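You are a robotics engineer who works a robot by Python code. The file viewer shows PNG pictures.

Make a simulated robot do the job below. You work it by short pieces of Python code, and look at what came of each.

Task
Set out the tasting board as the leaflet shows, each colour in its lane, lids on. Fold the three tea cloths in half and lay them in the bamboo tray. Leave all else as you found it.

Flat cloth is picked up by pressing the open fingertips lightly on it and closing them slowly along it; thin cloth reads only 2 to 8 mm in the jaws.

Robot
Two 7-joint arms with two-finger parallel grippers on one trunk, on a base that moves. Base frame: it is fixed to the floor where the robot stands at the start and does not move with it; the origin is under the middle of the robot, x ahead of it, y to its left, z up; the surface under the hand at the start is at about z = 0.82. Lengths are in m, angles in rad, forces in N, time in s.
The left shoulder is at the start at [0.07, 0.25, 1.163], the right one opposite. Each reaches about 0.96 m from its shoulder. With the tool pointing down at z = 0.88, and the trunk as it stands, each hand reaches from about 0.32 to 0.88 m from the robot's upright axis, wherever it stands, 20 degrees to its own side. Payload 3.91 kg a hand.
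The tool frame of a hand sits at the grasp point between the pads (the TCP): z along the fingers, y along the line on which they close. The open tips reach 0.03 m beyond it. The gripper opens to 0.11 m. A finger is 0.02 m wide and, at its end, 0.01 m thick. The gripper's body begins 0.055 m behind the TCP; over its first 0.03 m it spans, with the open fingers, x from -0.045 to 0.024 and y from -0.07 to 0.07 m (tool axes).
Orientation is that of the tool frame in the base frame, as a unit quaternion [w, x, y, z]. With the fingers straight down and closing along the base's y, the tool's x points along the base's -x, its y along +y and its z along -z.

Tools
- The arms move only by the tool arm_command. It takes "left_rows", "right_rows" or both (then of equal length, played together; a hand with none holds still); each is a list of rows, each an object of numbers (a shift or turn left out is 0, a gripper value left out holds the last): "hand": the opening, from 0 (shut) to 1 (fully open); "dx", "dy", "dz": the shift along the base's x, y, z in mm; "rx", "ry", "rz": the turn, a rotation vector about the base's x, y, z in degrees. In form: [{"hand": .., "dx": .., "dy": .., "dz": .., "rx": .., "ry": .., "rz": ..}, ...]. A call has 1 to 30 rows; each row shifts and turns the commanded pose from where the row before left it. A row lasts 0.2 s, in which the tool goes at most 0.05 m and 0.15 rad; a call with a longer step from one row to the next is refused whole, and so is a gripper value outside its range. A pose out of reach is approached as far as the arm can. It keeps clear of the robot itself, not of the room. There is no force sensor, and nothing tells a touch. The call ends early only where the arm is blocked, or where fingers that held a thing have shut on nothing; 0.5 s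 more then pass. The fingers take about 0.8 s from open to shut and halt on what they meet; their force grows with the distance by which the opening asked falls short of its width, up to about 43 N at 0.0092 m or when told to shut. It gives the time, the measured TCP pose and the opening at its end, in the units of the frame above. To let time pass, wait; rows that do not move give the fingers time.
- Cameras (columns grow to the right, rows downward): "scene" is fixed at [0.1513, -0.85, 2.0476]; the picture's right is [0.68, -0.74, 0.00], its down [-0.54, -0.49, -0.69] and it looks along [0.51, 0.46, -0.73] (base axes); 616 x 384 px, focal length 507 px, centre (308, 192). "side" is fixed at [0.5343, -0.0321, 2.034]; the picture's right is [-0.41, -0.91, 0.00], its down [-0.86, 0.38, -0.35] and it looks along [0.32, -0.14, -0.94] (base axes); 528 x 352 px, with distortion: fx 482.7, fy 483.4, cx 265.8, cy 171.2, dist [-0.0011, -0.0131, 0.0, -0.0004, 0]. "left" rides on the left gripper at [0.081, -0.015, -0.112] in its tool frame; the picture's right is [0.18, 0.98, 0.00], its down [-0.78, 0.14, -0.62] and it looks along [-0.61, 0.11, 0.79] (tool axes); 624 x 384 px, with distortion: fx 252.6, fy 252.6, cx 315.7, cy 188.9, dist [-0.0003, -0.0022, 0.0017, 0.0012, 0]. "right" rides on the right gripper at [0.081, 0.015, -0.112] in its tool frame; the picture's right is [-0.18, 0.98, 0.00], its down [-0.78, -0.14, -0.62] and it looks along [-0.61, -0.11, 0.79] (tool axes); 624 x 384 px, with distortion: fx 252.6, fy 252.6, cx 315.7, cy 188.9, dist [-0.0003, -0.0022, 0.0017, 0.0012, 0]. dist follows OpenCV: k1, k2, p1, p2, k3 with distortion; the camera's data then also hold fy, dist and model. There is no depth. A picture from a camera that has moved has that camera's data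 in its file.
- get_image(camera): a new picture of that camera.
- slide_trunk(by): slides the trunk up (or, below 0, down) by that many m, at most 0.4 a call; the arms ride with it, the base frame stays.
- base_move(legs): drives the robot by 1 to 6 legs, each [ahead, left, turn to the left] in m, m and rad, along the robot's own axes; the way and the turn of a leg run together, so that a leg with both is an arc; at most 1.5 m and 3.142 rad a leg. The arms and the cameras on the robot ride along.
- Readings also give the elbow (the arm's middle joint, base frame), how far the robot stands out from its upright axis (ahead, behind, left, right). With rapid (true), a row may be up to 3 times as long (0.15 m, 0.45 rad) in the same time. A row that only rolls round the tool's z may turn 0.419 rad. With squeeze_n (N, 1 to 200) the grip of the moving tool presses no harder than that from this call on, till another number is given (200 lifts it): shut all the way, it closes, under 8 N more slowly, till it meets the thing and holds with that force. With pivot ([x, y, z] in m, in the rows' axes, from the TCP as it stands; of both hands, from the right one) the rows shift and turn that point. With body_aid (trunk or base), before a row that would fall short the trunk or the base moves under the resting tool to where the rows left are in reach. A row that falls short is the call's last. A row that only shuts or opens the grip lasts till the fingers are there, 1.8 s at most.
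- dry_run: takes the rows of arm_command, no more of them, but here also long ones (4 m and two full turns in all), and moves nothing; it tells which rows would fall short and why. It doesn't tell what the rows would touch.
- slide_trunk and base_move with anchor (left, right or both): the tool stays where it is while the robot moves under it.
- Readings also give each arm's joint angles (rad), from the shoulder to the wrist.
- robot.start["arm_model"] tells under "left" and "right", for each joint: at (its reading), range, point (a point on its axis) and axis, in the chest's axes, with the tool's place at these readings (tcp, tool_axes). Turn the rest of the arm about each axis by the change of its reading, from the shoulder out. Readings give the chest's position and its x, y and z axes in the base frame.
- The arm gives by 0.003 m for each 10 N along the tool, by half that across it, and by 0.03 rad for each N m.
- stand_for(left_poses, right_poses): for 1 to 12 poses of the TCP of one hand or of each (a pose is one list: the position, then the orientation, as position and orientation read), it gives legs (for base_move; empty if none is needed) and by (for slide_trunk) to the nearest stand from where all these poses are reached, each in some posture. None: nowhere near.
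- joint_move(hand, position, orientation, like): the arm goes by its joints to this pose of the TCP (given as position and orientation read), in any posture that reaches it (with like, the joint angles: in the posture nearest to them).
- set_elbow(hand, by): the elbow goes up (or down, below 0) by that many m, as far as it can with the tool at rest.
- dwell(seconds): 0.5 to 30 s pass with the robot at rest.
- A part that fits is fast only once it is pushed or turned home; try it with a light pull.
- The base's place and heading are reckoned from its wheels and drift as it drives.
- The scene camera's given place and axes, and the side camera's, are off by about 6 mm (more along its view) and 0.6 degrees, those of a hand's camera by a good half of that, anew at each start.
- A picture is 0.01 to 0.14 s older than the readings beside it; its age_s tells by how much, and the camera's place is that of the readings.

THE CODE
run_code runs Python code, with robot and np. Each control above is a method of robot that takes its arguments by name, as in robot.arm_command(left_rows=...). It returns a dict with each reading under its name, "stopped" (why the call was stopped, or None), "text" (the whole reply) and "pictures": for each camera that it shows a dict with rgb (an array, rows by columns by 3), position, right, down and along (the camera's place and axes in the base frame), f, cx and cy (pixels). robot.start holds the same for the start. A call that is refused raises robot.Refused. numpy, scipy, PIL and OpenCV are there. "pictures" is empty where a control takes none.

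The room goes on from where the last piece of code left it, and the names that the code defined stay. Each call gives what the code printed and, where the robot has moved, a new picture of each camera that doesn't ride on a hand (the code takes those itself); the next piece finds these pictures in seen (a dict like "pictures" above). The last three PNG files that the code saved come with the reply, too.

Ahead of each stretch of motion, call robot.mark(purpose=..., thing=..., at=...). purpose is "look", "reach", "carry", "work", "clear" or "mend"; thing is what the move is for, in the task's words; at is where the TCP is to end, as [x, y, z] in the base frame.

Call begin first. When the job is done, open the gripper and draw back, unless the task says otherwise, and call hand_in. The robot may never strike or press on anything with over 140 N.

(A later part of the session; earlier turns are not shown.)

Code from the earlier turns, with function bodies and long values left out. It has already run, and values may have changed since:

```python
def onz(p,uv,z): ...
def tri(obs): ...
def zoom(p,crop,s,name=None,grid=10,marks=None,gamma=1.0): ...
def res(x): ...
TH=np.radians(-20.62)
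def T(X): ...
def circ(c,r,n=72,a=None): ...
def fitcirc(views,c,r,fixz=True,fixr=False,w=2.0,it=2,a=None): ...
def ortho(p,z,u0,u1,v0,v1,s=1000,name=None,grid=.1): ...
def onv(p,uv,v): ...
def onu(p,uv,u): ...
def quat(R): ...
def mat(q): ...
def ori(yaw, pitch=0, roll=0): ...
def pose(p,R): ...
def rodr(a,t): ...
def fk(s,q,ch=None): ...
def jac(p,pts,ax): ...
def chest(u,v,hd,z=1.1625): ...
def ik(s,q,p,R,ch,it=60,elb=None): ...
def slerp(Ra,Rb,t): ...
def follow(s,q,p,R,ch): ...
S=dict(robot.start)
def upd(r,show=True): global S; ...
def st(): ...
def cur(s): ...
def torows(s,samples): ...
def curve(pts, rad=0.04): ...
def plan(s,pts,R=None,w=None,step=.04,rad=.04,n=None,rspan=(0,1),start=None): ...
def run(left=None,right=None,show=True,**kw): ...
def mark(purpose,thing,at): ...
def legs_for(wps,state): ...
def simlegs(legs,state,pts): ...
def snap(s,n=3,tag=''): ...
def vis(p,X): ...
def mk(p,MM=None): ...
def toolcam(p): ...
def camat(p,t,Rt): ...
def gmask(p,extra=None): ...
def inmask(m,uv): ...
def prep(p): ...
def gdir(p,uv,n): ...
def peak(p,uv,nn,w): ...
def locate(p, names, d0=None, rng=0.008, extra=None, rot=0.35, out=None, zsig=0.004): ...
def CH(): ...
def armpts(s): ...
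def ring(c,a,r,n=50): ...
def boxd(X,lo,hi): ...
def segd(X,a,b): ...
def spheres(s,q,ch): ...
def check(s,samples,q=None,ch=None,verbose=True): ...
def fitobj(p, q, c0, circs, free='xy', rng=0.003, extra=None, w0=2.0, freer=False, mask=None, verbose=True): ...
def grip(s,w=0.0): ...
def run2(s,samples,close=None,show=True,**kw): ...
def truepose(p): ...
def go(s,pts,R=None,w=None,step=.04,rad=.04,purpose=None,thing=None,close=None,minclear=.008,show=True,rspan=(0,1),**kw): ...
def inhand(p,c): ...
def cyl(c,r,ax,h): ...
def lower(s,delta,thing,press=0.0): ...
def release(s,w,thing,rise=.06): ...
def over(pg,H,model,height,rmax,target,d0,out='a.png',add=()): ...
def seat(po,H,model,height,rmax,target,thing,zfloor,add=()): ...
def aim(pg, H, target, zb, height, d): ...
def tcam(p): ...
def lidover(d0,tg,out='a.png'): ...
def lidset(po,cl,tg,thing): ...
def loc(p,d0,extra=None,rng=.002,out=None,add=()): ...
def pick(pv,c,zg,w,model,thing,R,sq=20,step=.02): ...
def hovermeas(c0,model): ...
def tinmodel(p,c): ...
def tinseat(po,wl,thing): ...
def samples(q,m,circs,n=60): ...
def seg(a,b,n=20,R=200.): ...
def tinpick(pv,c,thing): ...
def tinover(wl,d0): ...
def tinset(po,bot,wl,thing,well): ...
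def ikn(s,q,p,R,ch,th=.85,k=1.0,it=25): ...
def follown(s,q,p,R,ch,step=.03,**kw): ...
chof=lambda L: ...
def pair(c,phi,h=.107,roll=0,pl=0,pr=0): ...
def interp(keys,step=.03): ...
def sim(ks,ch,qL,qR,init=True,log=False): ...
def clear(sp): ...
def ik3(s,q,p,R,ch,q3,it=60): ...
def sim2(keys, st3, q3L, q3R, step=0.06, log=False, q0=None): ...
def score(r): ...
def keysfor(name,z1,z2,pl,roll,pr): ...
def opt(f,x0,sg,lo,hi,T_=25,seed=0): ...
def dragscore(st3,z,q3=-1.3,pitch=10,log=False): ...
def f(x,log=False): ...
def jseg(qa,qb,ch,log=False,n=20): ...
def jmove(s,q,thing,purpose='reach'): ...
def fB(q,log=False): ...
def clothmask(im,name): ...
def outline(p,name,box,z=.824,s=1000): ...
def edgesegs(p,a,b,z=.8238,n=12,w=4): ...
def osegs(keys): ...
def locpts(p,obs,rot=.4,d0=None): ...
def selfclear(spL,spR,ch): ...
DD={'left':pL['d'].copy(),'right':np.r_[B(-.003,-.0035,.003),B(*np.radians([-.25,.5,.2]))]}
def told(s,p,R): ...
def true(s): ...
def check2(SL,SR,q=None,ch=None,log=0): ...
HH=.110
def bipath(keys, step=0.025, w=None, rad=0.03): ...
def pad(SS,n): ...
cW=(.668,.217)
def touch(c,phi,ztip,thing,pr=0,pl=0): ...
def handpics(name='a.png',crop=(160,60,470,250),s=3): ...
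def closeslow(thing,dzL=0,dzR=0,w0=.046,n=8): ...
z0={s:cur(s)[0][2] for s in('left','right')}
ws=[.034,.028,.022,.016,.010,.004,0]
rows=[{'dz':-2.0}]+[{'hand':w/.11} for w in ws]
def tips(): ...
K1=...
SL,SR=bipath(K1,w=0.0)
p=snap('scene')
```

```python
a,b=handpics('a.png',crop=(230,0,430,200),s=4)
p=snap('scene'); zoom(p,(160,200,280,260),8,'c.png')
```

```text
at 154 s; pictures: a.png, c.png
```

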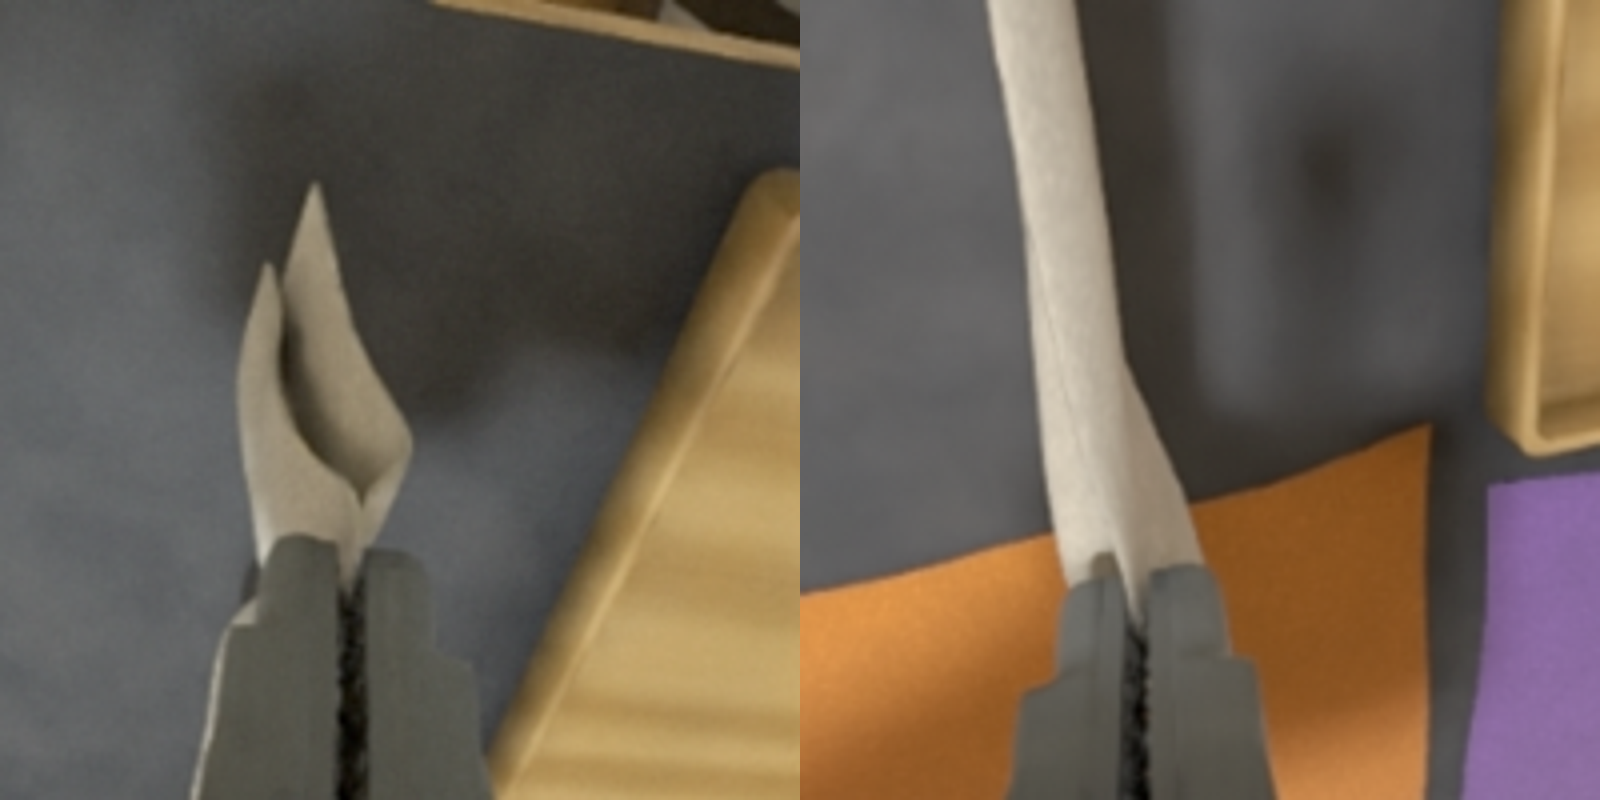

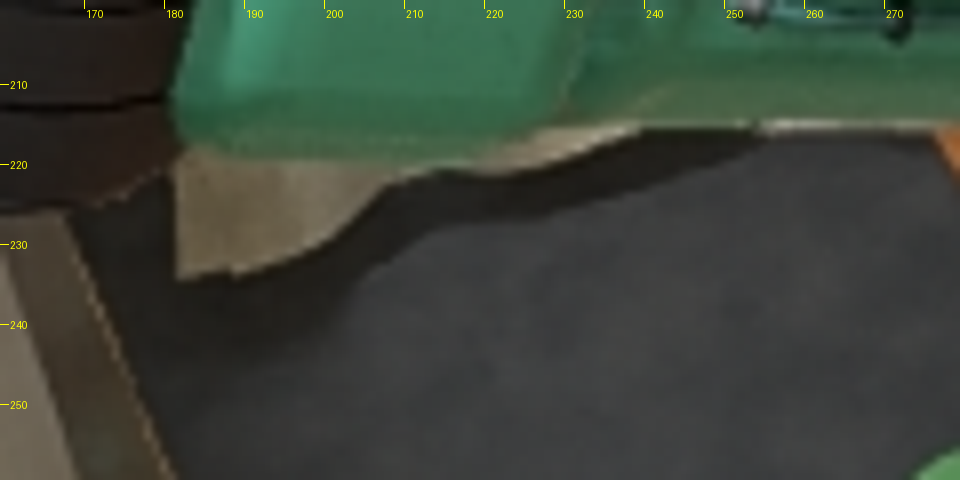

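```python
a['d']=DD['left']; ca=tcam(a)
for ul,us in [((308.5,45),(181.3,234)),((296.3,65),(188.2,233.6))]:
    X,res=tri([(ca,np.array(ul)),(p,np.array(us))]); print(T(X).round(4),res)
```

```text
[0.54   0.2591 0.8636] [array([-0.1, -0.5]), array([ 0.1, -0.1])]
[0.5581 0.2508 0.8639] [array([0. , 0.2]), array([-0.,  0.])]
at 154 s; pictures: none, as the robot has not moved
```

```python
HH=.1095
o=tips(); m=o.mean(0)
K=[(*m,-2.25,9,9,0),(.679,.29,.99,-2.3,13,10,0),(.689,.44,.99,-2.4,28,10,0),(.691,.50,.98,-2.4,31,10,0),(.691,.53,.962,-2.4,32,10,0)]
SL,SR=bipath(K,step=.03,w=0.0); q,c,e=check2(SL,SR)
K2=[K[-1],(.691,.52,.938,-2.4,32,10,0),(.6865,.412,.841,-2.4,27,8,0)]
SL2,SR2=bipath(K2,step=.016,w=0.0); check2(SL2,SR2,q=q)
print(torows('left',SL)[0],torows('right',SR)[0])
if c>.02:
    mark('carry','white tea cloth',SR[-1][0]); run(left=SL,right=SR); tips()
    import time; time.sleep(1.0)
    a,b=handpics('a.png',crop=(100,0,530,260),s=2)
    p=snap('side'); zoom(p,(60,180,280,352),5,'b.png')
```

```text
tips [[0.5644, 0.2569, 0.9734], [0.7831, 0.2484, 0.9735]] mid [0.6738 0.2527 0.9735] phi -2.22 half 0.1094
check2 n 11 err 0.0 jlim 0.17 {'Ldoor': 0.029, 'Lhandle': 0.029, 'Rshelf': 0.029, 'body': 0.016} elbows [0.18 0.39 1.09] [0.77 0.05 1.24]
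check2 n 11 err 0.0001 jlim 0.24 {'Ldoor': 0.033, 'Lhandle': 0.03, 'body': 0.017} elbows [0.18 0.33 1.09] [ 0.77 -0.03  1.19]
{'dx': 7.112, 'dy': 13.608, 'dz': 7.088, 'rx': 2.239, 'ry': -1.702, 'rz': 0.381, 'hand': 0.0} {'dx': 7.483, 'dy': 13.21, 'dz': 7.048, 'rx': 2.622, 'ry': -1.004, 'rz': -0.337, 'hand': 0.0}
left T [0.5752 0.5236 0.9782] w 0.0023 q [-0.41  0.26 -0.14  2.2  -0.36 -1.53 -0.09] elb [0.175 0.401 1.091]
right T [0.8017 0.5155 0.984 ] w 0.0023 q [ 0.99 -0.16 -1.59  1.02 -2.16  0.78 -1.51] elb [0.771 0.052 1.239]
t 156.8 base [0.3523, -0.0377, -0.052] chest z 1.455
tips [[0.5809, 0.5362, 0.9611], [0.8001, 0.527, 0.9603]] mid [0.6905 0.5316 0.9607] phi -2.42 half 0.1097
at 159 s; pictures: scene, side, a.png, b.png
```

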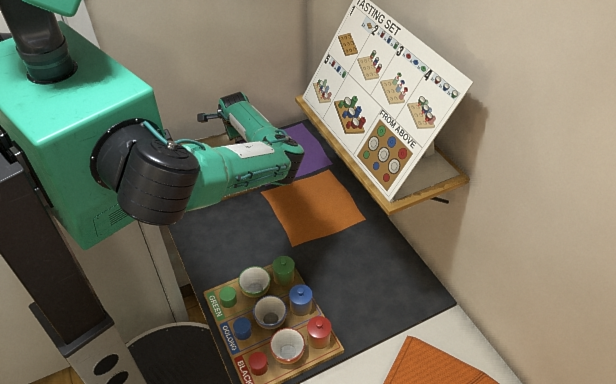

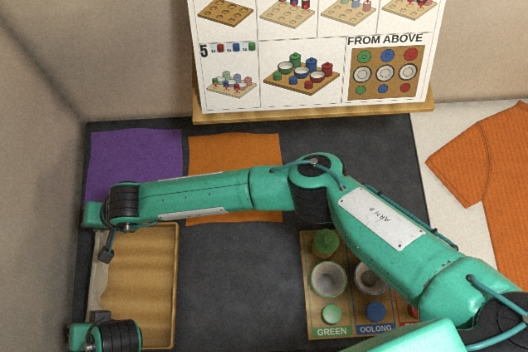

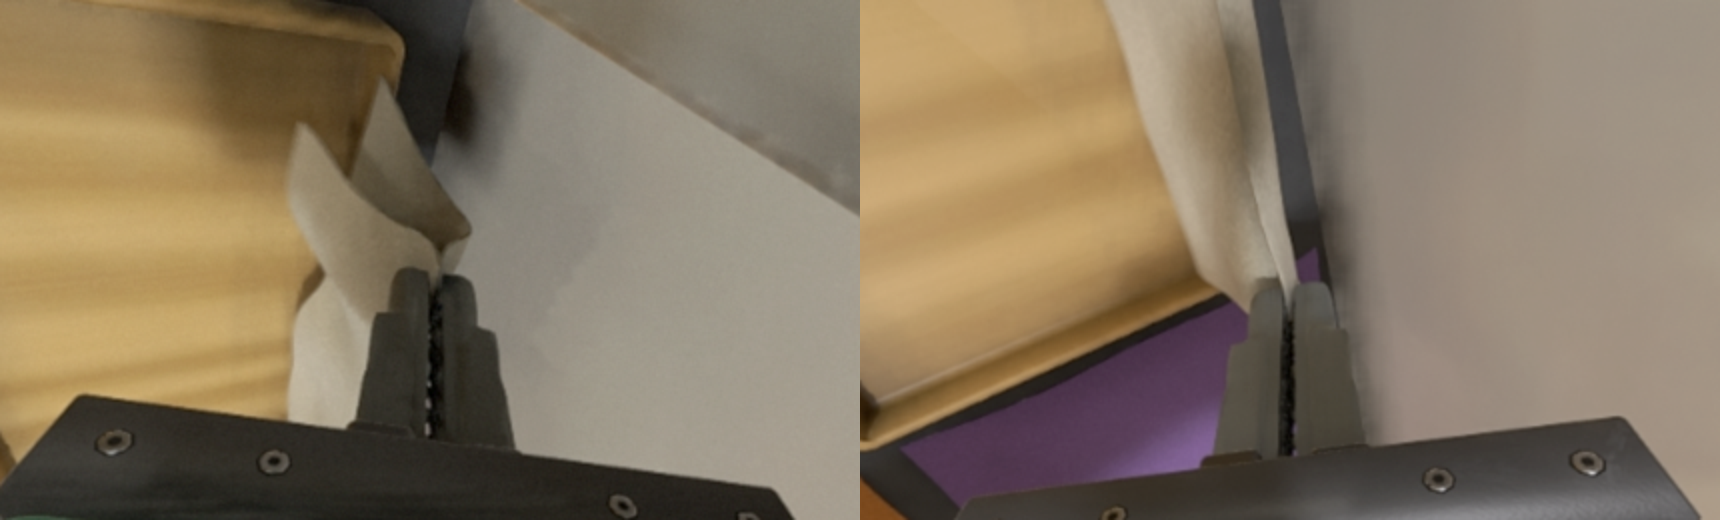

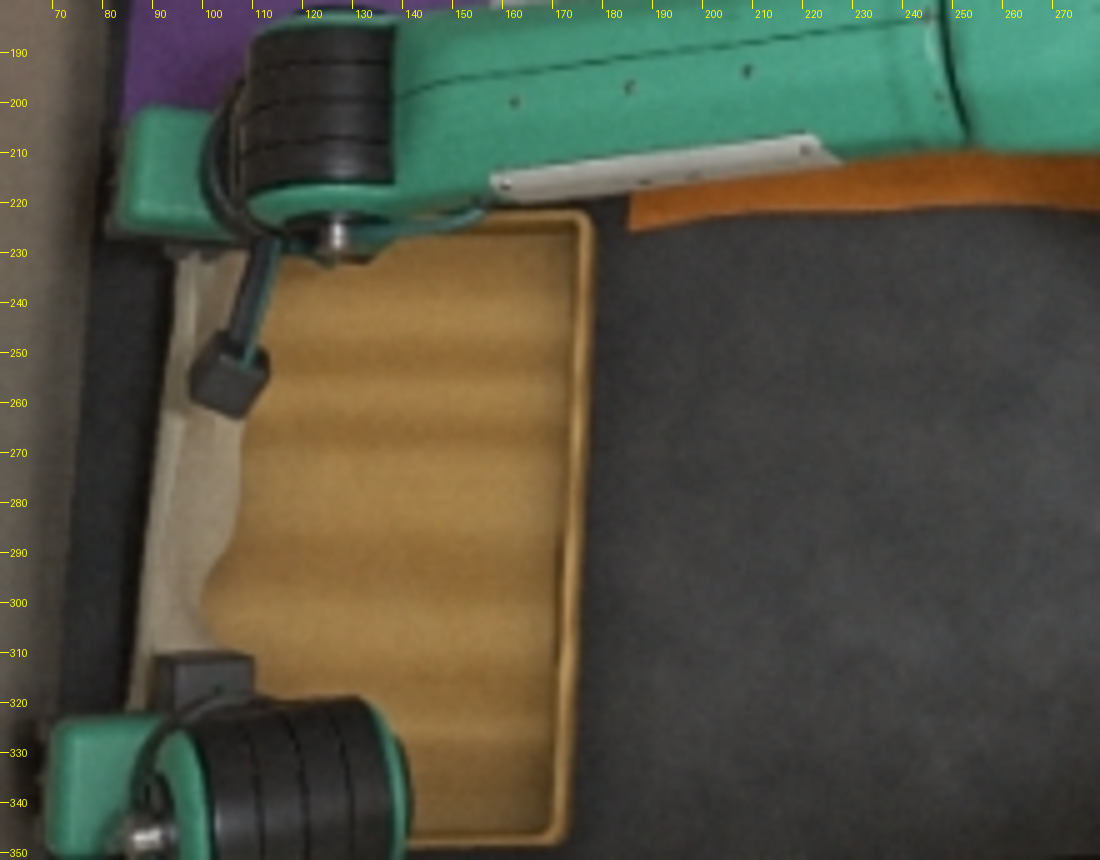

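```python
print(T(onz(tcam({**a,'d':DD['left']}),np.array([[291.5,38],[250,61]]),.852)).round(3))
K2=[K[-1],(.691,.517,.94,-2.4,32,10,0),(.6865,.41,.842,-2.4,27,8,0)]
SL2,SR2=bipath(K2,step=.016,w=0.0); q,c,e=check2(SL2,SR2)
mark('carry','white tea cloth',SR2[-1][0]); run(left=SL2,right=SR2); tips()
time.sleep(.5)
a,b=handpics('a.png',crop=(100,0,530,260),s=2)
p=snap('side'); zoom(p,(60,180,280,352),5,'b.png')
```

```text
[[0.558 0.569 0.852]
 [0.577 0.534 0.852]]
check2 n 11 err 0.0001 jlim 0.25 {'Ldoor': 0.035, 'Lhandle': 0.026, 'body': 0.018} elbows [0.18 0.33 1.09] [ 0.77 -0.03  1.19]
left T [0.5723 0.4014 0.8611] w 0.0023 q [-0.44  0.09 -0.33  1.92 -0.55 -1.36  0.1 ] elb [0.179 0.328 1.087]
right T [0.7982 0.394  0.8679] w 0.0023 q [ 0.84  0.04 -1.67  1.12 -2.25  0.7  -1.52] elb [ 0.769 -0.032  1.189]
t 161.2 base [0.3523, -0.0377, -0.052] chest z 1.4554
tips [[0.5769, 0.4119, 0.8426], [0.7963, 0.4033, 0.8429]] mid [0.6866 0.4076 0.8428] phi -2.23 half 0.1098
at 161 s; pictures: scene, side, a.png, b.png
```

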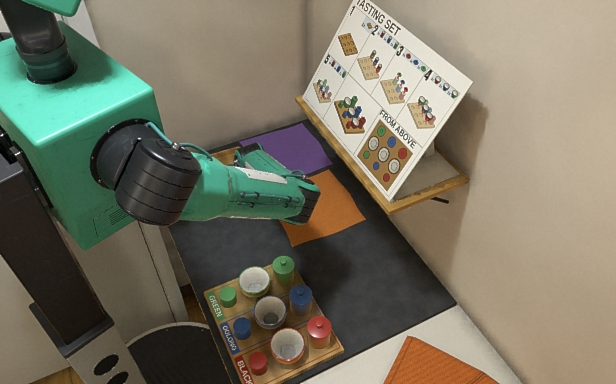

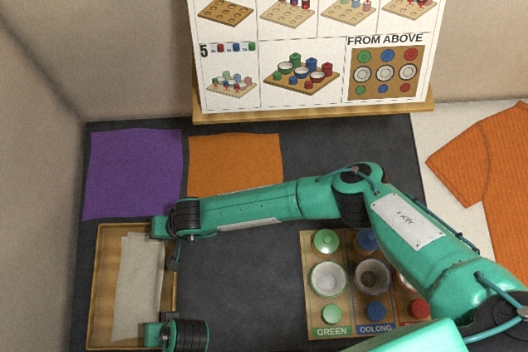

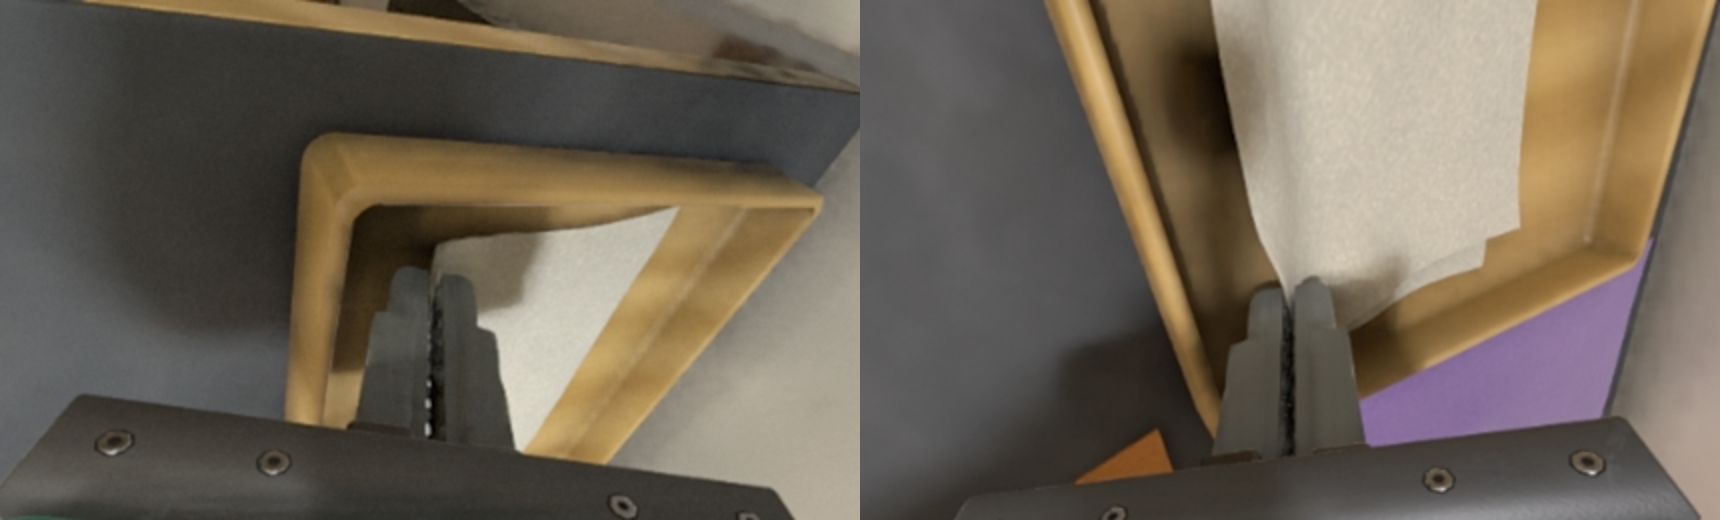

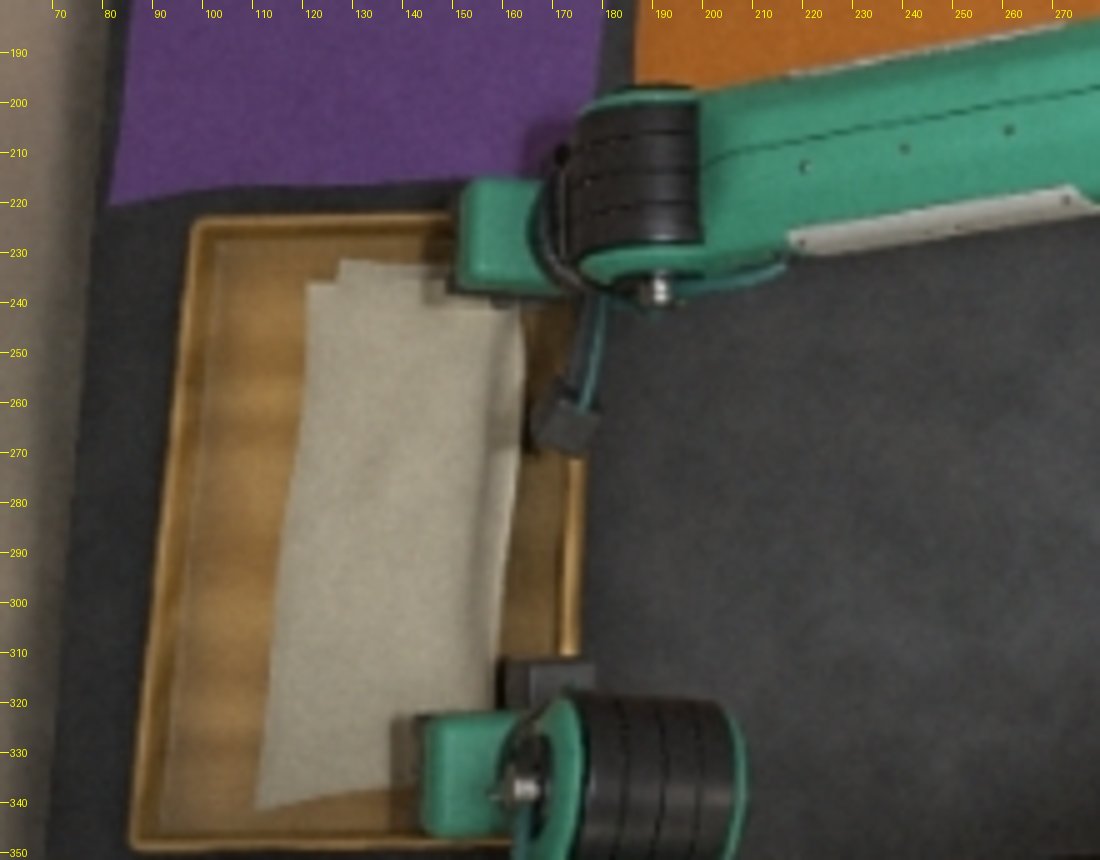

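```python
chp=T(CH()[1]); hd=np.degrees(np.arctan2(CH()[0][1,0],CH()[0][0,0])-TH); print(chp,hd)
ST=(chp[0],chp[1],hd); qn=(np.array(S['left_joint angles']),np.array(S['right_joint angles']))
zc=chp[2]
def cyc(z1,z2,pr,pl,c=(.961,.217),log=False):
    dz=zc-z1
    K=[(.6866,.4076,.843,-2.3,27,8,0,zc),(.6866,.385,.89,-2.3,25,8,0,zc),(.74,.28,.87+dz,-2.3,5,4,pr/2,zc),(.74,.28,.87,-2.3,5,4,pr/2,z1),(.86,.225,.86,-2.2,0,pl,pr,z1),(*c,.85,-2.2,0,pl,pr,z1),(*c,.827,-2.2,0,pl,pr,z1),
       (.93,.219,.85,-2.2,0,pl,pr,z1),(.84,.225,.875,-2.2,0,5,pr,z1),(.76,.24,.885,-2.2,5,8,pr/2,z1),(.76,.24,.885+z2-z1,-2.2,5,8,pr/2,z2),(.70,.44,.99,-2.4,28,10,0,z2),(.691,.53,.965,-2.4,32,10,0,z2),(.6865,.41,.848,-2.4,27,8,0,z2)]
    r=sim2(K,ST,0,0,step=.04,log=log,q0=qn)
    print(z1,z2,pr,pl,'err',round(r['err'],4),'jl',round(r['jl'],2),'qmin',round(r['qmin'],2),{k:round(v,3) for k,v in r['w'].items() if v<.035},r['qL'].round(2),r['qR'].round(2))
    return r
for z1 in(1.33,1.355,1.38):
    for pr in(0,5,10):
        for pl in (0,10):
            cyc(z1,1.46,pr,pl)
```

```text
[0.3466 0.0895 1.4554] 17.748152348476804
1.33 1.46 0 0 err 0.0001 jl 0.03 qmin 0.74 {'shelf': -0.003, 'strut': 0.02, 'back': 0.021, 'door': 0.033, 'body': -0.015} [-0.48 -0.05 -0.22  1.93 -0.61 -1.29 -0.04] [ 0.85  0.04 -1.67  1.12 -2.23  0.71 -1.53]
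1.33 1.46 0 10 err 0.0001 jl 0.04 qmin 0.74 {'shelf': -0.003, 'strut': 0.02, 'back': 0.021, 'door': 0.033, 'body': -0.012} [-0.48 -0.05 -0.22  1.93 -0.61 -1.29 -0.04] [ 0.85  0.04 -1.67  1.12 -2.23  0.71 -1.53]
1.33 1.46 5 0 err 0.0001 jl 0.03 qmin 0.85 {'shelf': 0.0, 'strut': 0.029, 'door': 0.033, 'body': -0.015} [-0.48 -0.05 -0.22  1.93 -0.61 -1.29 -0.04] [ 0.85  0.04 -1.67  1.12 -2.23  0.71 -1.53]
1.33 1.46 5 10 err 0.0001 jl 0.04 qmin 0.85 {'shelf': 0.0, 'strut': 0.029, 'door': 0.033, 'body': -0.012} [-0.48 -0.05 -0.22  1.93 -0.61 -1.29 -0.04] [ 0.85  0.04 -1.67  1.12 -2.23  0.71 -1.53]
1.33 1.46 10 0 err 0.0001 jl 0.03 qmin 0.94 {'shelf': -0.0, 'door': 0.033, 'body': -0.015} [-0.48 -0.05 -0.22  1.93 -0.61 -1.29 -0.04] [ 0.84  0.04 -1.67  1.12 -2.23  0.71 -1.53]
1.33 1.46 10 10 err 0.0001 jl 0.04 qmin 0.94 {'shelf': -0.0, 'door': 0.033, 'body': -0.012} [-0.48 -0.05 -0.22  1.93 -0.61 -1.29 -0.04] [ 0.84  0.04 -1.67  1.12 -2.23  0.71 -1.53]
1.355 1.46 0 0 err 0.0001 jl 0.1 qmin 0.65 {'shelf': -0.003, 'strut': 0.021, 'back': 0.021, 'door': 0.033, 'body': -0.009} [-0.47 -0.02 -0.25  1.93 -0.6  -1.31 -0.01] [ 0.85  0.04 -1.68  1.12 -2.22  0.71 -1.53]
1.355 1.46 0 10 err 0.0001 jl 0.11 qmin 0.65 {'shelf': -0.003, 'strut': 0.021, 'back': 0.021, 'door': 0.033, 'body': -0.005} [-0.47 -0.02 -0.25  1.93 -0.6  -1.31 -0.01] [ 0.85  0.04 -1.68  1.12 -2.22  0.71 -1.53]
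1.355 1.46 5 0 err 0.0001 jl 0.1 qmin 0.78 {'shelf': 0.003, 'strut': 0.029, 'door': 0.033, 'body': -0.009} [-0.47 -0.02 -0.25  1.93 -0.6  -1.31 -0.01] [ 0.85  0.04 -1.67  1.12 -2.23  0.71 -1.53]
1.355 1.46 5 10 err 0.0001 jl 0.11 qmin 0.78 {'shelf': 0.003, 'strut': 0.029, 'door': 0.033, 'body': -0.005} [-0.47 -0.02 -0.25  1.93 -0.6  -1.31 -0.01] [ 0.85  0.04 -1.67  1.12 -2.23  0.71 -1.53]
1.355 1.46 10 0 err 0.0001 jl 0.1 qmin 0.87 {'shelf': 0.003, 'door': 0.033, 'body': -0.009} [-0.47 -0.02 -0.25  1.93 -0.6  -1.31 -0.01] [ 0.84  0.04 -1.67  1.12 -2.23  0.71 -1.53]
1.355 1.46 10 10 err 0.0001 jl 0.11 qmin 0.87 {'shelf': 0.003, 'door': 0.033, 'body': -0.005} [-0.47 -0.02 -0.25  1.93 -0.6  -1.31 -0.01] [ 0.84  0.04 -1.67  1.12 -2.23  0.71 -1.53]
1.38 1.46 0 0 err 0.0001 jl 0.14 qmin 0.54 {'shelf': -0.002, 'strut': 0.021, 'back': 0.022, 'door': 0.033, 'handle': 0.031, 'body': -0.005} [-0.44  0.08 -0.33  1.93 -0.55 -1.37  0.08] [ 0.85  0.04 -1.68  1.12 -2.22  0.71 -1.52]
1.38 1.46 0 10 err 0.0001 jl 0.17 qmin 0.54 {'shelf': -0.002, 'strut': 0.021, 'back': 0.022, 'door': 0.033, 'body': 0.002} [-0.45  0.05 -0.31  1.93 -0.56 -1.36  0.06] [ 0.85  0.04 -1.68  1.12 -2.22  0.71 -1.52]
1.38 1.46 5 0 err 0.0001 jl 0.14 qmin 0.68 {'shelf': -0.001, 'strut': 0.03, 'door': 0.033, 'handle': 0.031, 'body': -0.005} [-0.44  0.08 -0.33  1.93 -0.55 -1.37  0.08] [ 0.85  0.04 -1.68  1.12 -2.23  0.71 -1.53]
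1.38 1.46 5 10 err 0.0001 jl 0.17 qmin 0.68 {'shelf': -0.001, 'strut': 0.03, 'door': 0.033, 'body': 0.002} [-0.45  0.05 -0.31  1.93 -0.56 -1.36  0.06] [ 0.85  0.04 -1.68  1.12 -2.23  0.71 -1.53]
1.38 1.46 10 0 err 0.0001 jl 0.14 qmin 0.79 {'shelf': 0.001, 'door': 0.033, 'handle': 0.031, 'body': -0.005} [-0.44  0.08 -0.33  1.93 -0.55 -1.37  0.08] [ 0.85  0.04 -1.67  1.12 -2.23  0.71 -1.53]
1.38 1.46 10 10 err 0.0001 jl 0.17 qmin 0.79 {'shelf': 0.001, 'door': 0.033, 'body': 0.002} [-0.45  0.05 -0.31  1.93 -0.56 -1.36  0.06] [ 0.85  0.04 -1.67  1.12 -2.23  0.71 -1.53]
at 161 s; pictures: none, as the robot has not moved
```

```python
r=cyc(1.355,1.46,10,10,log=True)
```

```text
[ 0.69  0.41  0.84 -2.3  27.    8.    0.    1.46] L [-0.4  0.1 -0.3  1.9 -0.6 -1.4  0.1] [0.18 0.33 1.09] R [ 0.8  0.  -1.7  1.1 -2.2  0.7 -1.5] [ 0.77 -0.03  1.19] {}
[ 0.69  0.4   0.87 -2.3  26.    8.    0.    1.46] L [-0.4  0.1 -0.3  2.  -0.6 -1.4  0.1] [0.18 0.32 1.09] R [ 0.9  0.1 -1.7  1.2 -2.2  0.8 -1.5] [ 0.78 -0.05  1.2 ] {}
[ 0.69  0.38  0.89 -2.3  25.    8.    0.    1.46] L [-0.5  0.1 -0.4  2.1 -0.6 -1.5  0. ] [0.18 0.31 1.09] R [ 0.9  0.1 -1.7  1.3 -2.2  0.8 -1.4] [ 0.79 -0.06  1.21] {}
[ 0.7   0.36  0.91 -2.3  20.    7.    1.25  1.46] L [-0.4  0.  -0.4  2.1 -0.5 -1.6 -0. ] [0.2  0.3  1.08] R [ 1.   0.2 -1.7  1.4 -2.2  1.  -1.4] [ 0.81 -0.07  1.23] {}
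[ 0.71  0.33  0.93 -2.3  15.    6.    2.5   1.46] L [-0.4 -0.1 -0.4  2.1 -0.4 -1.7 -0.1] [0.22 0.28 1.08] R [ 1.   0.2 -1.7  1.5 -2.2  1.1 -1.4] [ 0.82 -0.08  1.25] {'body': 0.03}
[ 0.73  0.31  0.95 -2.3  10.    5.    3.75  1.46] L [-0.3 -0.1 -0.4  2.2 -0.4 -1.8 -0.1] [0.24 0.26 1.08] R [ 1.1  0.2 -1.7  1.5 -2.2  1.2 -1.4] [ 0.83 -0.09  1.26] {'body': 0.016}
[ 0.74  0.28  0.97 -2.3   5.    4.    5.    1.46] L [-0.3 -0.2 -0.4  2.2 -0.4 -1.8 -0.2] [0.26 0.23 1.08] R [ 1.1  0.3 -1.7  1.5 -2.1  1.3 -1.4] [ 0.84 -0.1   1.28] {'body': 0.0}
[ 0.74  0.28  0.94 -2.3   5.    4.    5.    1.42] L [-0.3 -0.2 -0.4  2.2 -0.4 -1.8 -0.2] [0.27 0.22 1.05] R [ 1.1  0.3 -1.7  1.5 -2.1  1.3 -1.4] [ 0.84 -0.1   1.25] {'shelf': 0.017, 'body': -0.003}
[ 0.74  0.28  0.9  -2.3   5.    4.    5.    1.39] L [-0.3 -0.2 -0.4  2.2 -0.4 -1.8 -0.2] [0.27 0.22 1.01] R [ 1.1  0.3 -1.7  1.5 -2.1  1.3 -1.4] [ 0.84 -0.1   1.22] {'shelf': 0.015, 'body': -0.004}
[ 0.74  0.28  0.87 -2.3   5.    4.    5.    1.36] L [-0.3 -0.2 -0.4  2.2 -0.4 -1.8 -0.2] [0.27 0.22 0.98] R [ 1.1  0.3 -1.7  1.5 -2.1  1.3 -1.4] [ 0.84 -0.1   1.18] {'shelf': 0.02, 'body': -0.005}
[ 0.77  0.27  0.87 -2.28  3.75  5.5   6.25  1.36] L [-0.3 -0.2 -0.4  2.1 -0.4 -1.8 -0.2] [0.29 0.23 0.98] R [ 1.1  0.3 -1.7  1.5 -2.1  1.3 -1.5] [ 0.85 -0.11  1.19] {'shelf': 0.015, 'body': -0.002}
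[ 0.8   0.25  0.86 -2.25  2.5   7.    7.5   1.36] L [-0.2 -0.2 -0.4  2.  -0.3 -1.8 -0.1] [0.31 0.23 0.97] R [ 1.1  0.3 -1.7  1.5 -2.1  1.2 -1.5] [ 0.85 -0.11  1.19] {'shelf': 0.011, 'body': -0.001}
[ 0.83  0.24  0.86 -2.22  1.25  8.5   8.75  1.36] L [-0.1 -0.2 -0.4  2.  -0.3 -1.8 -0. ] [0.34 0.25 0.97] R [ 1.2  0.3 -1.7  1.4 -2.1  1.2 -1.6] [ 0.85 -0.12  1.2 ] {'shelf': 0.008, 'body': -0.0}
[ 0.86  0.22  0.86 -2.2   0.   10.   10.    1.36] L [-0.1 -0.2 -0.5  1.9 -0.2 -1.8  0. ] [0.36 0.26 0.97] R [ 1.2  0.3 -1.7  1.3 -2.1  1.2 -1.6] [ 0.85 -0.12  1.2 ] {'shelf': 0.006, 'body': 0.001}
[ 0.89  0.22  0.86 -2.2   0.   10.   10.    1.36] L [ 0.  -0.2 -0.5  1.8 -0.2 -1.7  0.1] [0.4  0.27 0.97] R [ 1.2  0.3 -1.7  1.2 -2.   1.2 -1.7] [ 0.85 -0.11  1.2 ] {'shelf': 0.006, 'body': 0.002}
[ 0.93  0.22  0.85 -2.2   0.   10.   10.    1.36] L [ 0.1 -0.2 -0.5  1.7 -0.2 -1.7  0.1] [0.43 0.28 0.97] R [ 1.2  0.3 -1.7  1.1 -2.   1.2 -1.8] [ 0.85 -0.1   1.2 ] {'shelf': 0.007, 'body': 0.002}
[ 0.96  0.22  0.85 -2.2   0.   10.   10.    1.36] L [ 0.2 -0.2 -0.5  1.6 -0.1 -1.7  0.1] [0.46 0.29 0.98] R [ 1.2  0.2 -1.7  0.9 -2.   1.1 -2. ] [ 0.85 -0.08  1.2 ] {'shelf': 0.006, 'body': 0.002}
[ 0.96  0.22  0.83 -2.2   0.   10.   10.    1.36] L [ 0.2 -0.2 -0.5  1.5 -0.1 -1.6  0.2] [0.46 0.3  0.98] R [ 1.1  0.2 -1.7  0.9 -2.   1.1 -2. ] [ 0.85 -0.07  1.19] {'shelf': 0.017, 'body': 0.005}
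[ 0.93  0.22  0.85 -2.2   0.   10.   10.    1.36] L [ 0.2 -0.2 -0.5  1.7 -0.1 -1.7  0.2] [0.43 0.3  0.97] R [ 1.2  0.3 -1.7  1.1 -2.   1.2 -1.8] [ 0.85 -0.1   1.2 ] {'shelf': 0.007, 'body': 0.008}
[ 0.9   0.22  0.86 -2.2   0.    8.33 10.    1.36] L [ 0.1 -0.2 -0.5  1.7 -0.1 -1.8  0.1] [0.41 0.3  0.97] R [ 1.2  0.3 -1.7  1.2 -2.   1.2 -1.7] [ 0.86 -0.11  1.21] {'shelf': 0.005, 'body': 0.011}
[ 0.87  0.22  0.87 -2.2   0.    6.67 10.    1.36] L [ 0.1 -0.2 -0.5  1.8 -0.1 -1.8  0.1] [0.39 0.29 0.96] R [ 1.2  0.3 -1.7  1.3 -2.1  1.2 -1.7] [ 0.86 -0.12  1.21] {'shelf': 0.003, 'body': 0.012}
[ 0.84  0.22  0.88 -2.2   0.    5.   10.    1.36] L [-0.  -0.2 -0.5  1.9 -0.2 -1.9  0.1] [0.37 0.28 0.96] R [ 1.2  0.3 -1.7  1.4 -2.1  1.3 -1.6] [ 0.86 -0.13  1.21] {'shelf': 0.003, 'body': 0.011}
[ 0.81  0.23  0.88 -2.2   1.67  6.    8.33  1.36] L [-0.1 -0.2 -0.5  2.  -0.2 -1.9  0.1] [0.34 0.28 0.96] R [ 1.2  0.3 -1.7  1.5 -2.1  1.3 -1.5] [ 0.86 -0.13  1.21] {'shelf': 0.004, 'body': 0.012}
[ 0.79  0.24  0.88 -2.2   3.33  7.    6.67  1.36] L [-0.2 -0.2 -0.5  2.1 -0.3 -1.9  0. ] [0.31 0.26 0.96] R [ 1.2  0.4 -1.7  1.6 -2.1  1.3 -1.5] [ 0.85 -0.14  1.2 ] {'shelf': 0.006, 'body': 0.011}
[ 0.76  0.24  0.88 -2.2   5.    8.    5.    1.36] L [-0.3 -0.2 -0.5  2.1 -0.4 -1.8 -0. ] [0.28 0.25 0.97] R [ 1.1  0.4 -1.7  1.6 -2.1  1.3 -1.4] [ 0.85 -0.14  1.2 ] {'shelf': 0.008, 'body': 0.01}
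[ 0.76  0.24  0.92 -2.2   5.    8.    5.    1.39] L [-0.3 -0.2 -0.5  2.1 -0.4 -1.8 -0.1] [0.27 0.23 1.01] R [ 1.1  0.4 -1.7  1.6 -2.1  1.3 -1.4] [ 0.85 -0.14  1.23] {'shelf': 0.007, 'body': 0.003}
[ 0.76  0.24  0.95 -2.2   5.    8.    5.    1.42] L [-0.3 -0.2 -0.5  2.1 -0.4 -1.8 -0.1] [0.27 0.23 1.05] R [ 1.1  0.4 -1.7  1.6 -2.1  1.3 -1.4] [ 0.85 -0.14  1.27] {'shelf': 0.017, 'body': -0.0}
[ 0.76  0.24  0.99 -2.2   5.    8.    5.    1.46] L [-0.3 -0.2 -0.5  2.1 -0.4 -1.8 -0.1] [0.27 0.22 1.08] R [ 1.1  0.4 -1.7  1.6 -2.1  1.3 -1.4] [ 0.85 -0.14  1.3 ] {'shelf': 0.016, 'body': -0.001}
[ 0.75  0.27  0.99 -2.23  8.83  8.33  4.17  1.46] L [-0.3 -0.2 -0.4  2.2 -0.5 -1.8 -0.1] [0.26 0.23 1.08] R [ 1.1  0.3 -1.7  1.6 -2.1  1.2 -1.4] [ 0.85 -0.12  1.29] {'shelf': 0.023, 'body': 0.002}
[ 0.74  0.31  0.99 -2.27 12.67  8.67  3.33  1.46] L [-0.3 -0.2 -0.4  2.2 -0.5 -1.8 -0.2] [0.25 0.23 1.09] R [ 1.1  0.3 -1.7  1.6 -2.1  1.2 -1.4] [ 0.84 -0.11  1.29] {'body': 0.006}
[ 0.73  0.34  0.99 -2.3  16.5   9.    2.5   1.46] L [-0.4 -0.2 -0.4  2.2 -0.5 -1.7 -0.2] [0.24 0.25 1.08] R [ 1.1  0.2 -1.6  1.5 -2.1  1.1 -1.4] [ 0.84 -0.09  1.28] {'body': 0.013}
[ 0.72  0.37  0.99 -2.33 20.33  9.33  1.67  1.46] L [-0.4 -0.1 -0.3  2.3 -0.5 -1.7 -0.2] [0.22 0.27 1.08] R [ 1.1  0.2 -1.6  1.5 -2.1  1.  -1.4] [ 0.83 -0.07  1.27] {'body': 0.022}
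[ 0.71  0.41  0.99 -2.37 24.17  9.67  0.83  1.46] L [-0.4 -0.  -0.3  2.3 -0.6 -1.7 -0.2] [0.21 0.28 1.08] R [ 1.   0.1 -1.6  1.4 -2.2  1.  -1.4] [ 0.82 -0.05  1.26] {}
[ 0.7   0.44  0.99 -2.4  28.   10.    0.    1.46] L [-0.4  0.  -0.2  2.3 -0.6 -1.6 -0.2] [0.2  0.3  1.09] R [ 1.   0.1 -1.6  1.4 -2.2  0.9 -1.4] [ 0.81 -0.03  1.25] {}
[ 0.7   0.47  0.98 -2.4  29.33 10.    0.    1.46] L [-0.4  0.  -0.2  2.3 -0.5 -1.6 -0.2] [0.2  0.32 1.09] R [ 1.   0.  -1.6  1.3 -2.2  0.9 -1.5] [ 0.8  -0.01  1.25] {}
[ 0.69  0.5   0.97 -2.4  30.67 10.    0.    1.46] L [-0.4  0.1 -0.1  2.2 -0.5 -1.5 -0.2] [0.19 0.33 1.09] R [ 1.  -0.1 -1.6  1.2 -2.2  0.8 -1.5] [0.79 0.02 1.24] {'body': 0.027}
[ 0.69  0.53  0.96 -2.4  32.   10.    0.    1.46] L [-0.4  0.1 -0.1  2.2 -0.4 -1.5 -0.2] [0.19 0.35 1.09] R [ 1.  -0.2 -1.6  1.  -2.1  0.8 -1.5] [0.77 0.05 1.24] {'body': 0.017}
[ 0.69  0.51  0.94 -2.4  31.    9.6   0.    1.46] L [-0.4  0.1 -0.1  2.2 -0.5 -1.5 -0.2] [0.18 0.34 1.09] R [ 0.9 -0.1 -1.6  1.1 -2.2  0.8 -1.5] [0.77 0.03 1.23] {'body': 0.022}
[ 0.69  0.48  0.92 -2.4  30.    9.2   0.    1.46] L [-0.4  0.1 -0.1  2.1 -0.5 -1.4 -0.1] [0.18 0.32 1.09] R [ 0.9 -0.1 -1.6  1.1 -2.2  0.8 -1.5] [0.77 0.02 1.22] {'body': 0.026}
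[ 0.69  0.46  0.89 -2.4  29.    8.8   0.    1.46] L [-0.5  0.  -0.2  2.1 -0.5 -1.4 -0.1] [0.18 0.31 1.09] R [ 0.9 -0.  -1.6  1.1 -2.2  0.8 -1.5] [ 0.77 -0.    1.21] {}
[ 0.69  0.43  0.87 -2.4  28.    8.4   0.    1.46] L [-0.5  0.  -0.2  2.  -0.6 -1.3 -0.1] [0.18 0.3  1.09] R [ 0.9  0.  -1.7  1.1 -2.2  0.7 -1.5] [ 0.77 -0.02  1.2 ] {}
[ 0.69  0.41  0.85 -2.4  27.    8.    0.    1.46] L [-0.5 -0.  -0.2  1.9 -0.6 -1.3 -0. ] [0.18 0.29 1.09] R [ 0.8  0.  -1.7  1.1 -2.2  0.7 -1.5] [ 0.77 -0.03  1.19] {}
1.355 1.46 10 10 err 0.0001 jl 0.11 qmin 0.87 {'shelf': 0.003, 'door': 0.033, 'body': -0.005} [-0.47 -0.02 -0.25  1.93 -0.6  -1.31 -0.01] [ 0.84  0.04 -1.67  1.12 -2.23  0.71 -1.53]
at 161 s; pictures: none, as the robot has not moved
```

```python
def cyc2(z1,z2,pr,pl,q3L,q3R,c=(.961,.217),log=False,mid=(.76,.25)):
    K=[(.80,.26,.87,-2.3,3,pl,pr,z1),(.88,.225,.86,-2.2,0,pl,pr,z1),(*c,.85,-2.2,0,pl,pr,z1),(*c,.827,-2.2,0,pl,pr,z1),
       (.93,.219,.85,-2.2,0,pl,pr,z1),(.84,.225,.875,-2.2,0,pl,pr,z1),(*mid,.88,-2.2,5,10,pr/2,z1),(*mid,.88+z2-z1,-2.2,5,10,pr/2,z2),(.695,.42,.99,-2.4,26,10,0,z2),(.691,.525,.965,-2.4,30,10,0,z2),(.6865,.41,.848,-2.4,27,8,0,z2)]
    k=K[0]; ch=chest(*ST,z1); (pL,RL),(pR,RR)=pair(k[:3],k[3],roll=k[4],pl=k[5],pr=k[6])
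    q0=(ik3('left',[-.2,-.1,-.4,2,-.3,-1.8,0],pL,RL,ch,q3L)[0],ik3('right',[1.1,.3,-1.7,1.5,-2.1,1.2,-1.5],pR,RR,ch,q3R)[0])
    r=sim2(K,ST,0,0,step=.04,log=log,q0=q0)
    print(z1,z2,pr,pl,q3L,q3R,'err',round(r['err'],4),'jl',round(r['jl'],2),'qmin',round(r['qmin'],2),{k:round(v,3) for k,v in r['w'].items() if v<.04},r['qL'].round(1),r['qR'].round(1))
    return r
for z1 in(1.355,):
    for q3R in(-1.6,-1.5,-1.4,-1.3,-1.2,-1.1):
        for q3L in(-.4,-.5):
            cyc2(z1,1.46,10,10,q3L,q3R)
```

```text
1.355 1.46 10 10 -0.4 -1.6 err 0.0001 jl 0.18 qmin 0.87 {'shelf': 0.016, 'strut': 0.039, 'door': 0.034, 'body': 0.002} [-0.5  0.  -0.3  1.9 -0.6 -1.3  0. ] [ 0.8  0.  -1.6  1.1 -2.3  0.8 -1.6]
1.355 1.46 10 10 -0.5 -1.6 err 0.0001 jl 0.18 qmin 0.87 {'shelf': 0.016, 'strut': 0.039, 'door': 0.034, 'body': 0.003} [-0.5  0.  -0.3  1.9 -0.6 -1.3  0. ] [ 0.8  0.  -1.6  1.1 -2.3  0.8 -1.6]
1.355 1.46 10 10 -0.4 -1.5 err 0.0001 jl 0.18 qmin 0.87 {'shelf': 0.016, 'strut': 0.04, 'door': 0.034, 'body': 0.002} [-0.5  0.  -0.3  1.9 -0.6 -1.3  0. ] [ 0.7  0.  -1.5  1.1 -2.3  0.8 -1.6]
1.355 1.46 10 10 -0.5 -1.5 err 0.0001 jl 0.18 qmin 0.87 {'shelf': 0.016, 'strut': 0.04, 'door': 0.034, 'body': 0.003} [-0.5  0.  -0.3  1.9 -0.6 -1.3  0. ] [ 0.7  0.  -1.5  1.1 -2.3  0.8 -1.6]
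1.355 1.46 10 10 -0.4 -1.4 err 0.0001 jl 0.18 qmin 0.87 {'shelf': 0.016, 'door': 0.034, 'body': 0.002} [-0.5  0.  -0.3  1.9 -0.6 -1.3  0. ] [ 0.7  0.  -1.4  1.1 -2.4  0.8 -1.7]
1.355 1.46 10 10 -0.5 -1.4 err 0.0001 jl 0.18 qmin 0.87 {'shelf': 0.016, 'door': 0.034, 'body': 0.003} [-0.5  0.  -0.3  1.9 -0.6 -1.3  0. ] [ 0.7  0.  -1.4  1.1 -2.4  0.8 -1.7]
1.355 1.46 10 10 -0.4 -1.3 err 0.0001 jl 0.18 qmin 0.87 {'shelf': 0.016, 'door': 0.034, 'body': 0.002} [-0.5  0.  -0.3  1.9 -0.6 -1.3  0. ] [ 0.6  0.  -1.3  1.1 -2.4  0.9 -1.8]
1.355 1.46 10 10 -0.5 -1.3 err 0.0001 jl 0.18 qmin 0.87 {'shelf': 0.016, 'door': 0.034, 'body': 0.003} [-0.5  0.  -0.3  1.9 -0.6 -1.3  0. ] [ 0.6  0.  -1.3  1.1 -2.4  0.9 -1.8]
1.355 1.46 10 10 -0.4 -1.2 err 0.0001 jl 0.18 qmin 0.87 {'shelf': 0.016, 'door': 0.034, 'body': 0.002} [-0.5  0.  -0.3  1.9 -0.6 -1.3  0. ] [ 0.6  0.  -1.3  1.1 -2.4  0.9 -1.8]
1.355 1.46 10 10 -0.5 -1.2 err 0.0001 jl 0.18 qmin 0.87 {'shelf': 0.016, 'door': 0.034, 'body': 0.003} [-0.5  0.  -0.3  1.9 -0.6 -1.3  0. ] [ 0.6  0.  -1.3  1.1 -2.4  0.9 -1.8]
1.355 1.46 10 10 -0.4 -1.1 err 0.0001 jl 0.18 qmin 0.87 {'shelf': 0.016, 'door': 0.034, 'body': 0.002} [-0.5  0.  -0.3  1.9 -0.6 -1.3  0. ] [ 0.6  0.  -1.3  1.1 -2.4  0.9 -1.8]
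1.355 1.46 10 10 -0.5 -1.1 err 0.0001 jl 0.18 qmin 0.87 {'shelf': 0.016, 'door': 0.034, 'body': 0.003} [-0.5  0.  -0.3  1.9 -0.6 -1.3  0. ] [ 0.6  0.  -1.3  1.1 -2.4  0.9 -1.8]
at 161 s; pictures: none, as the robot has not moved
```

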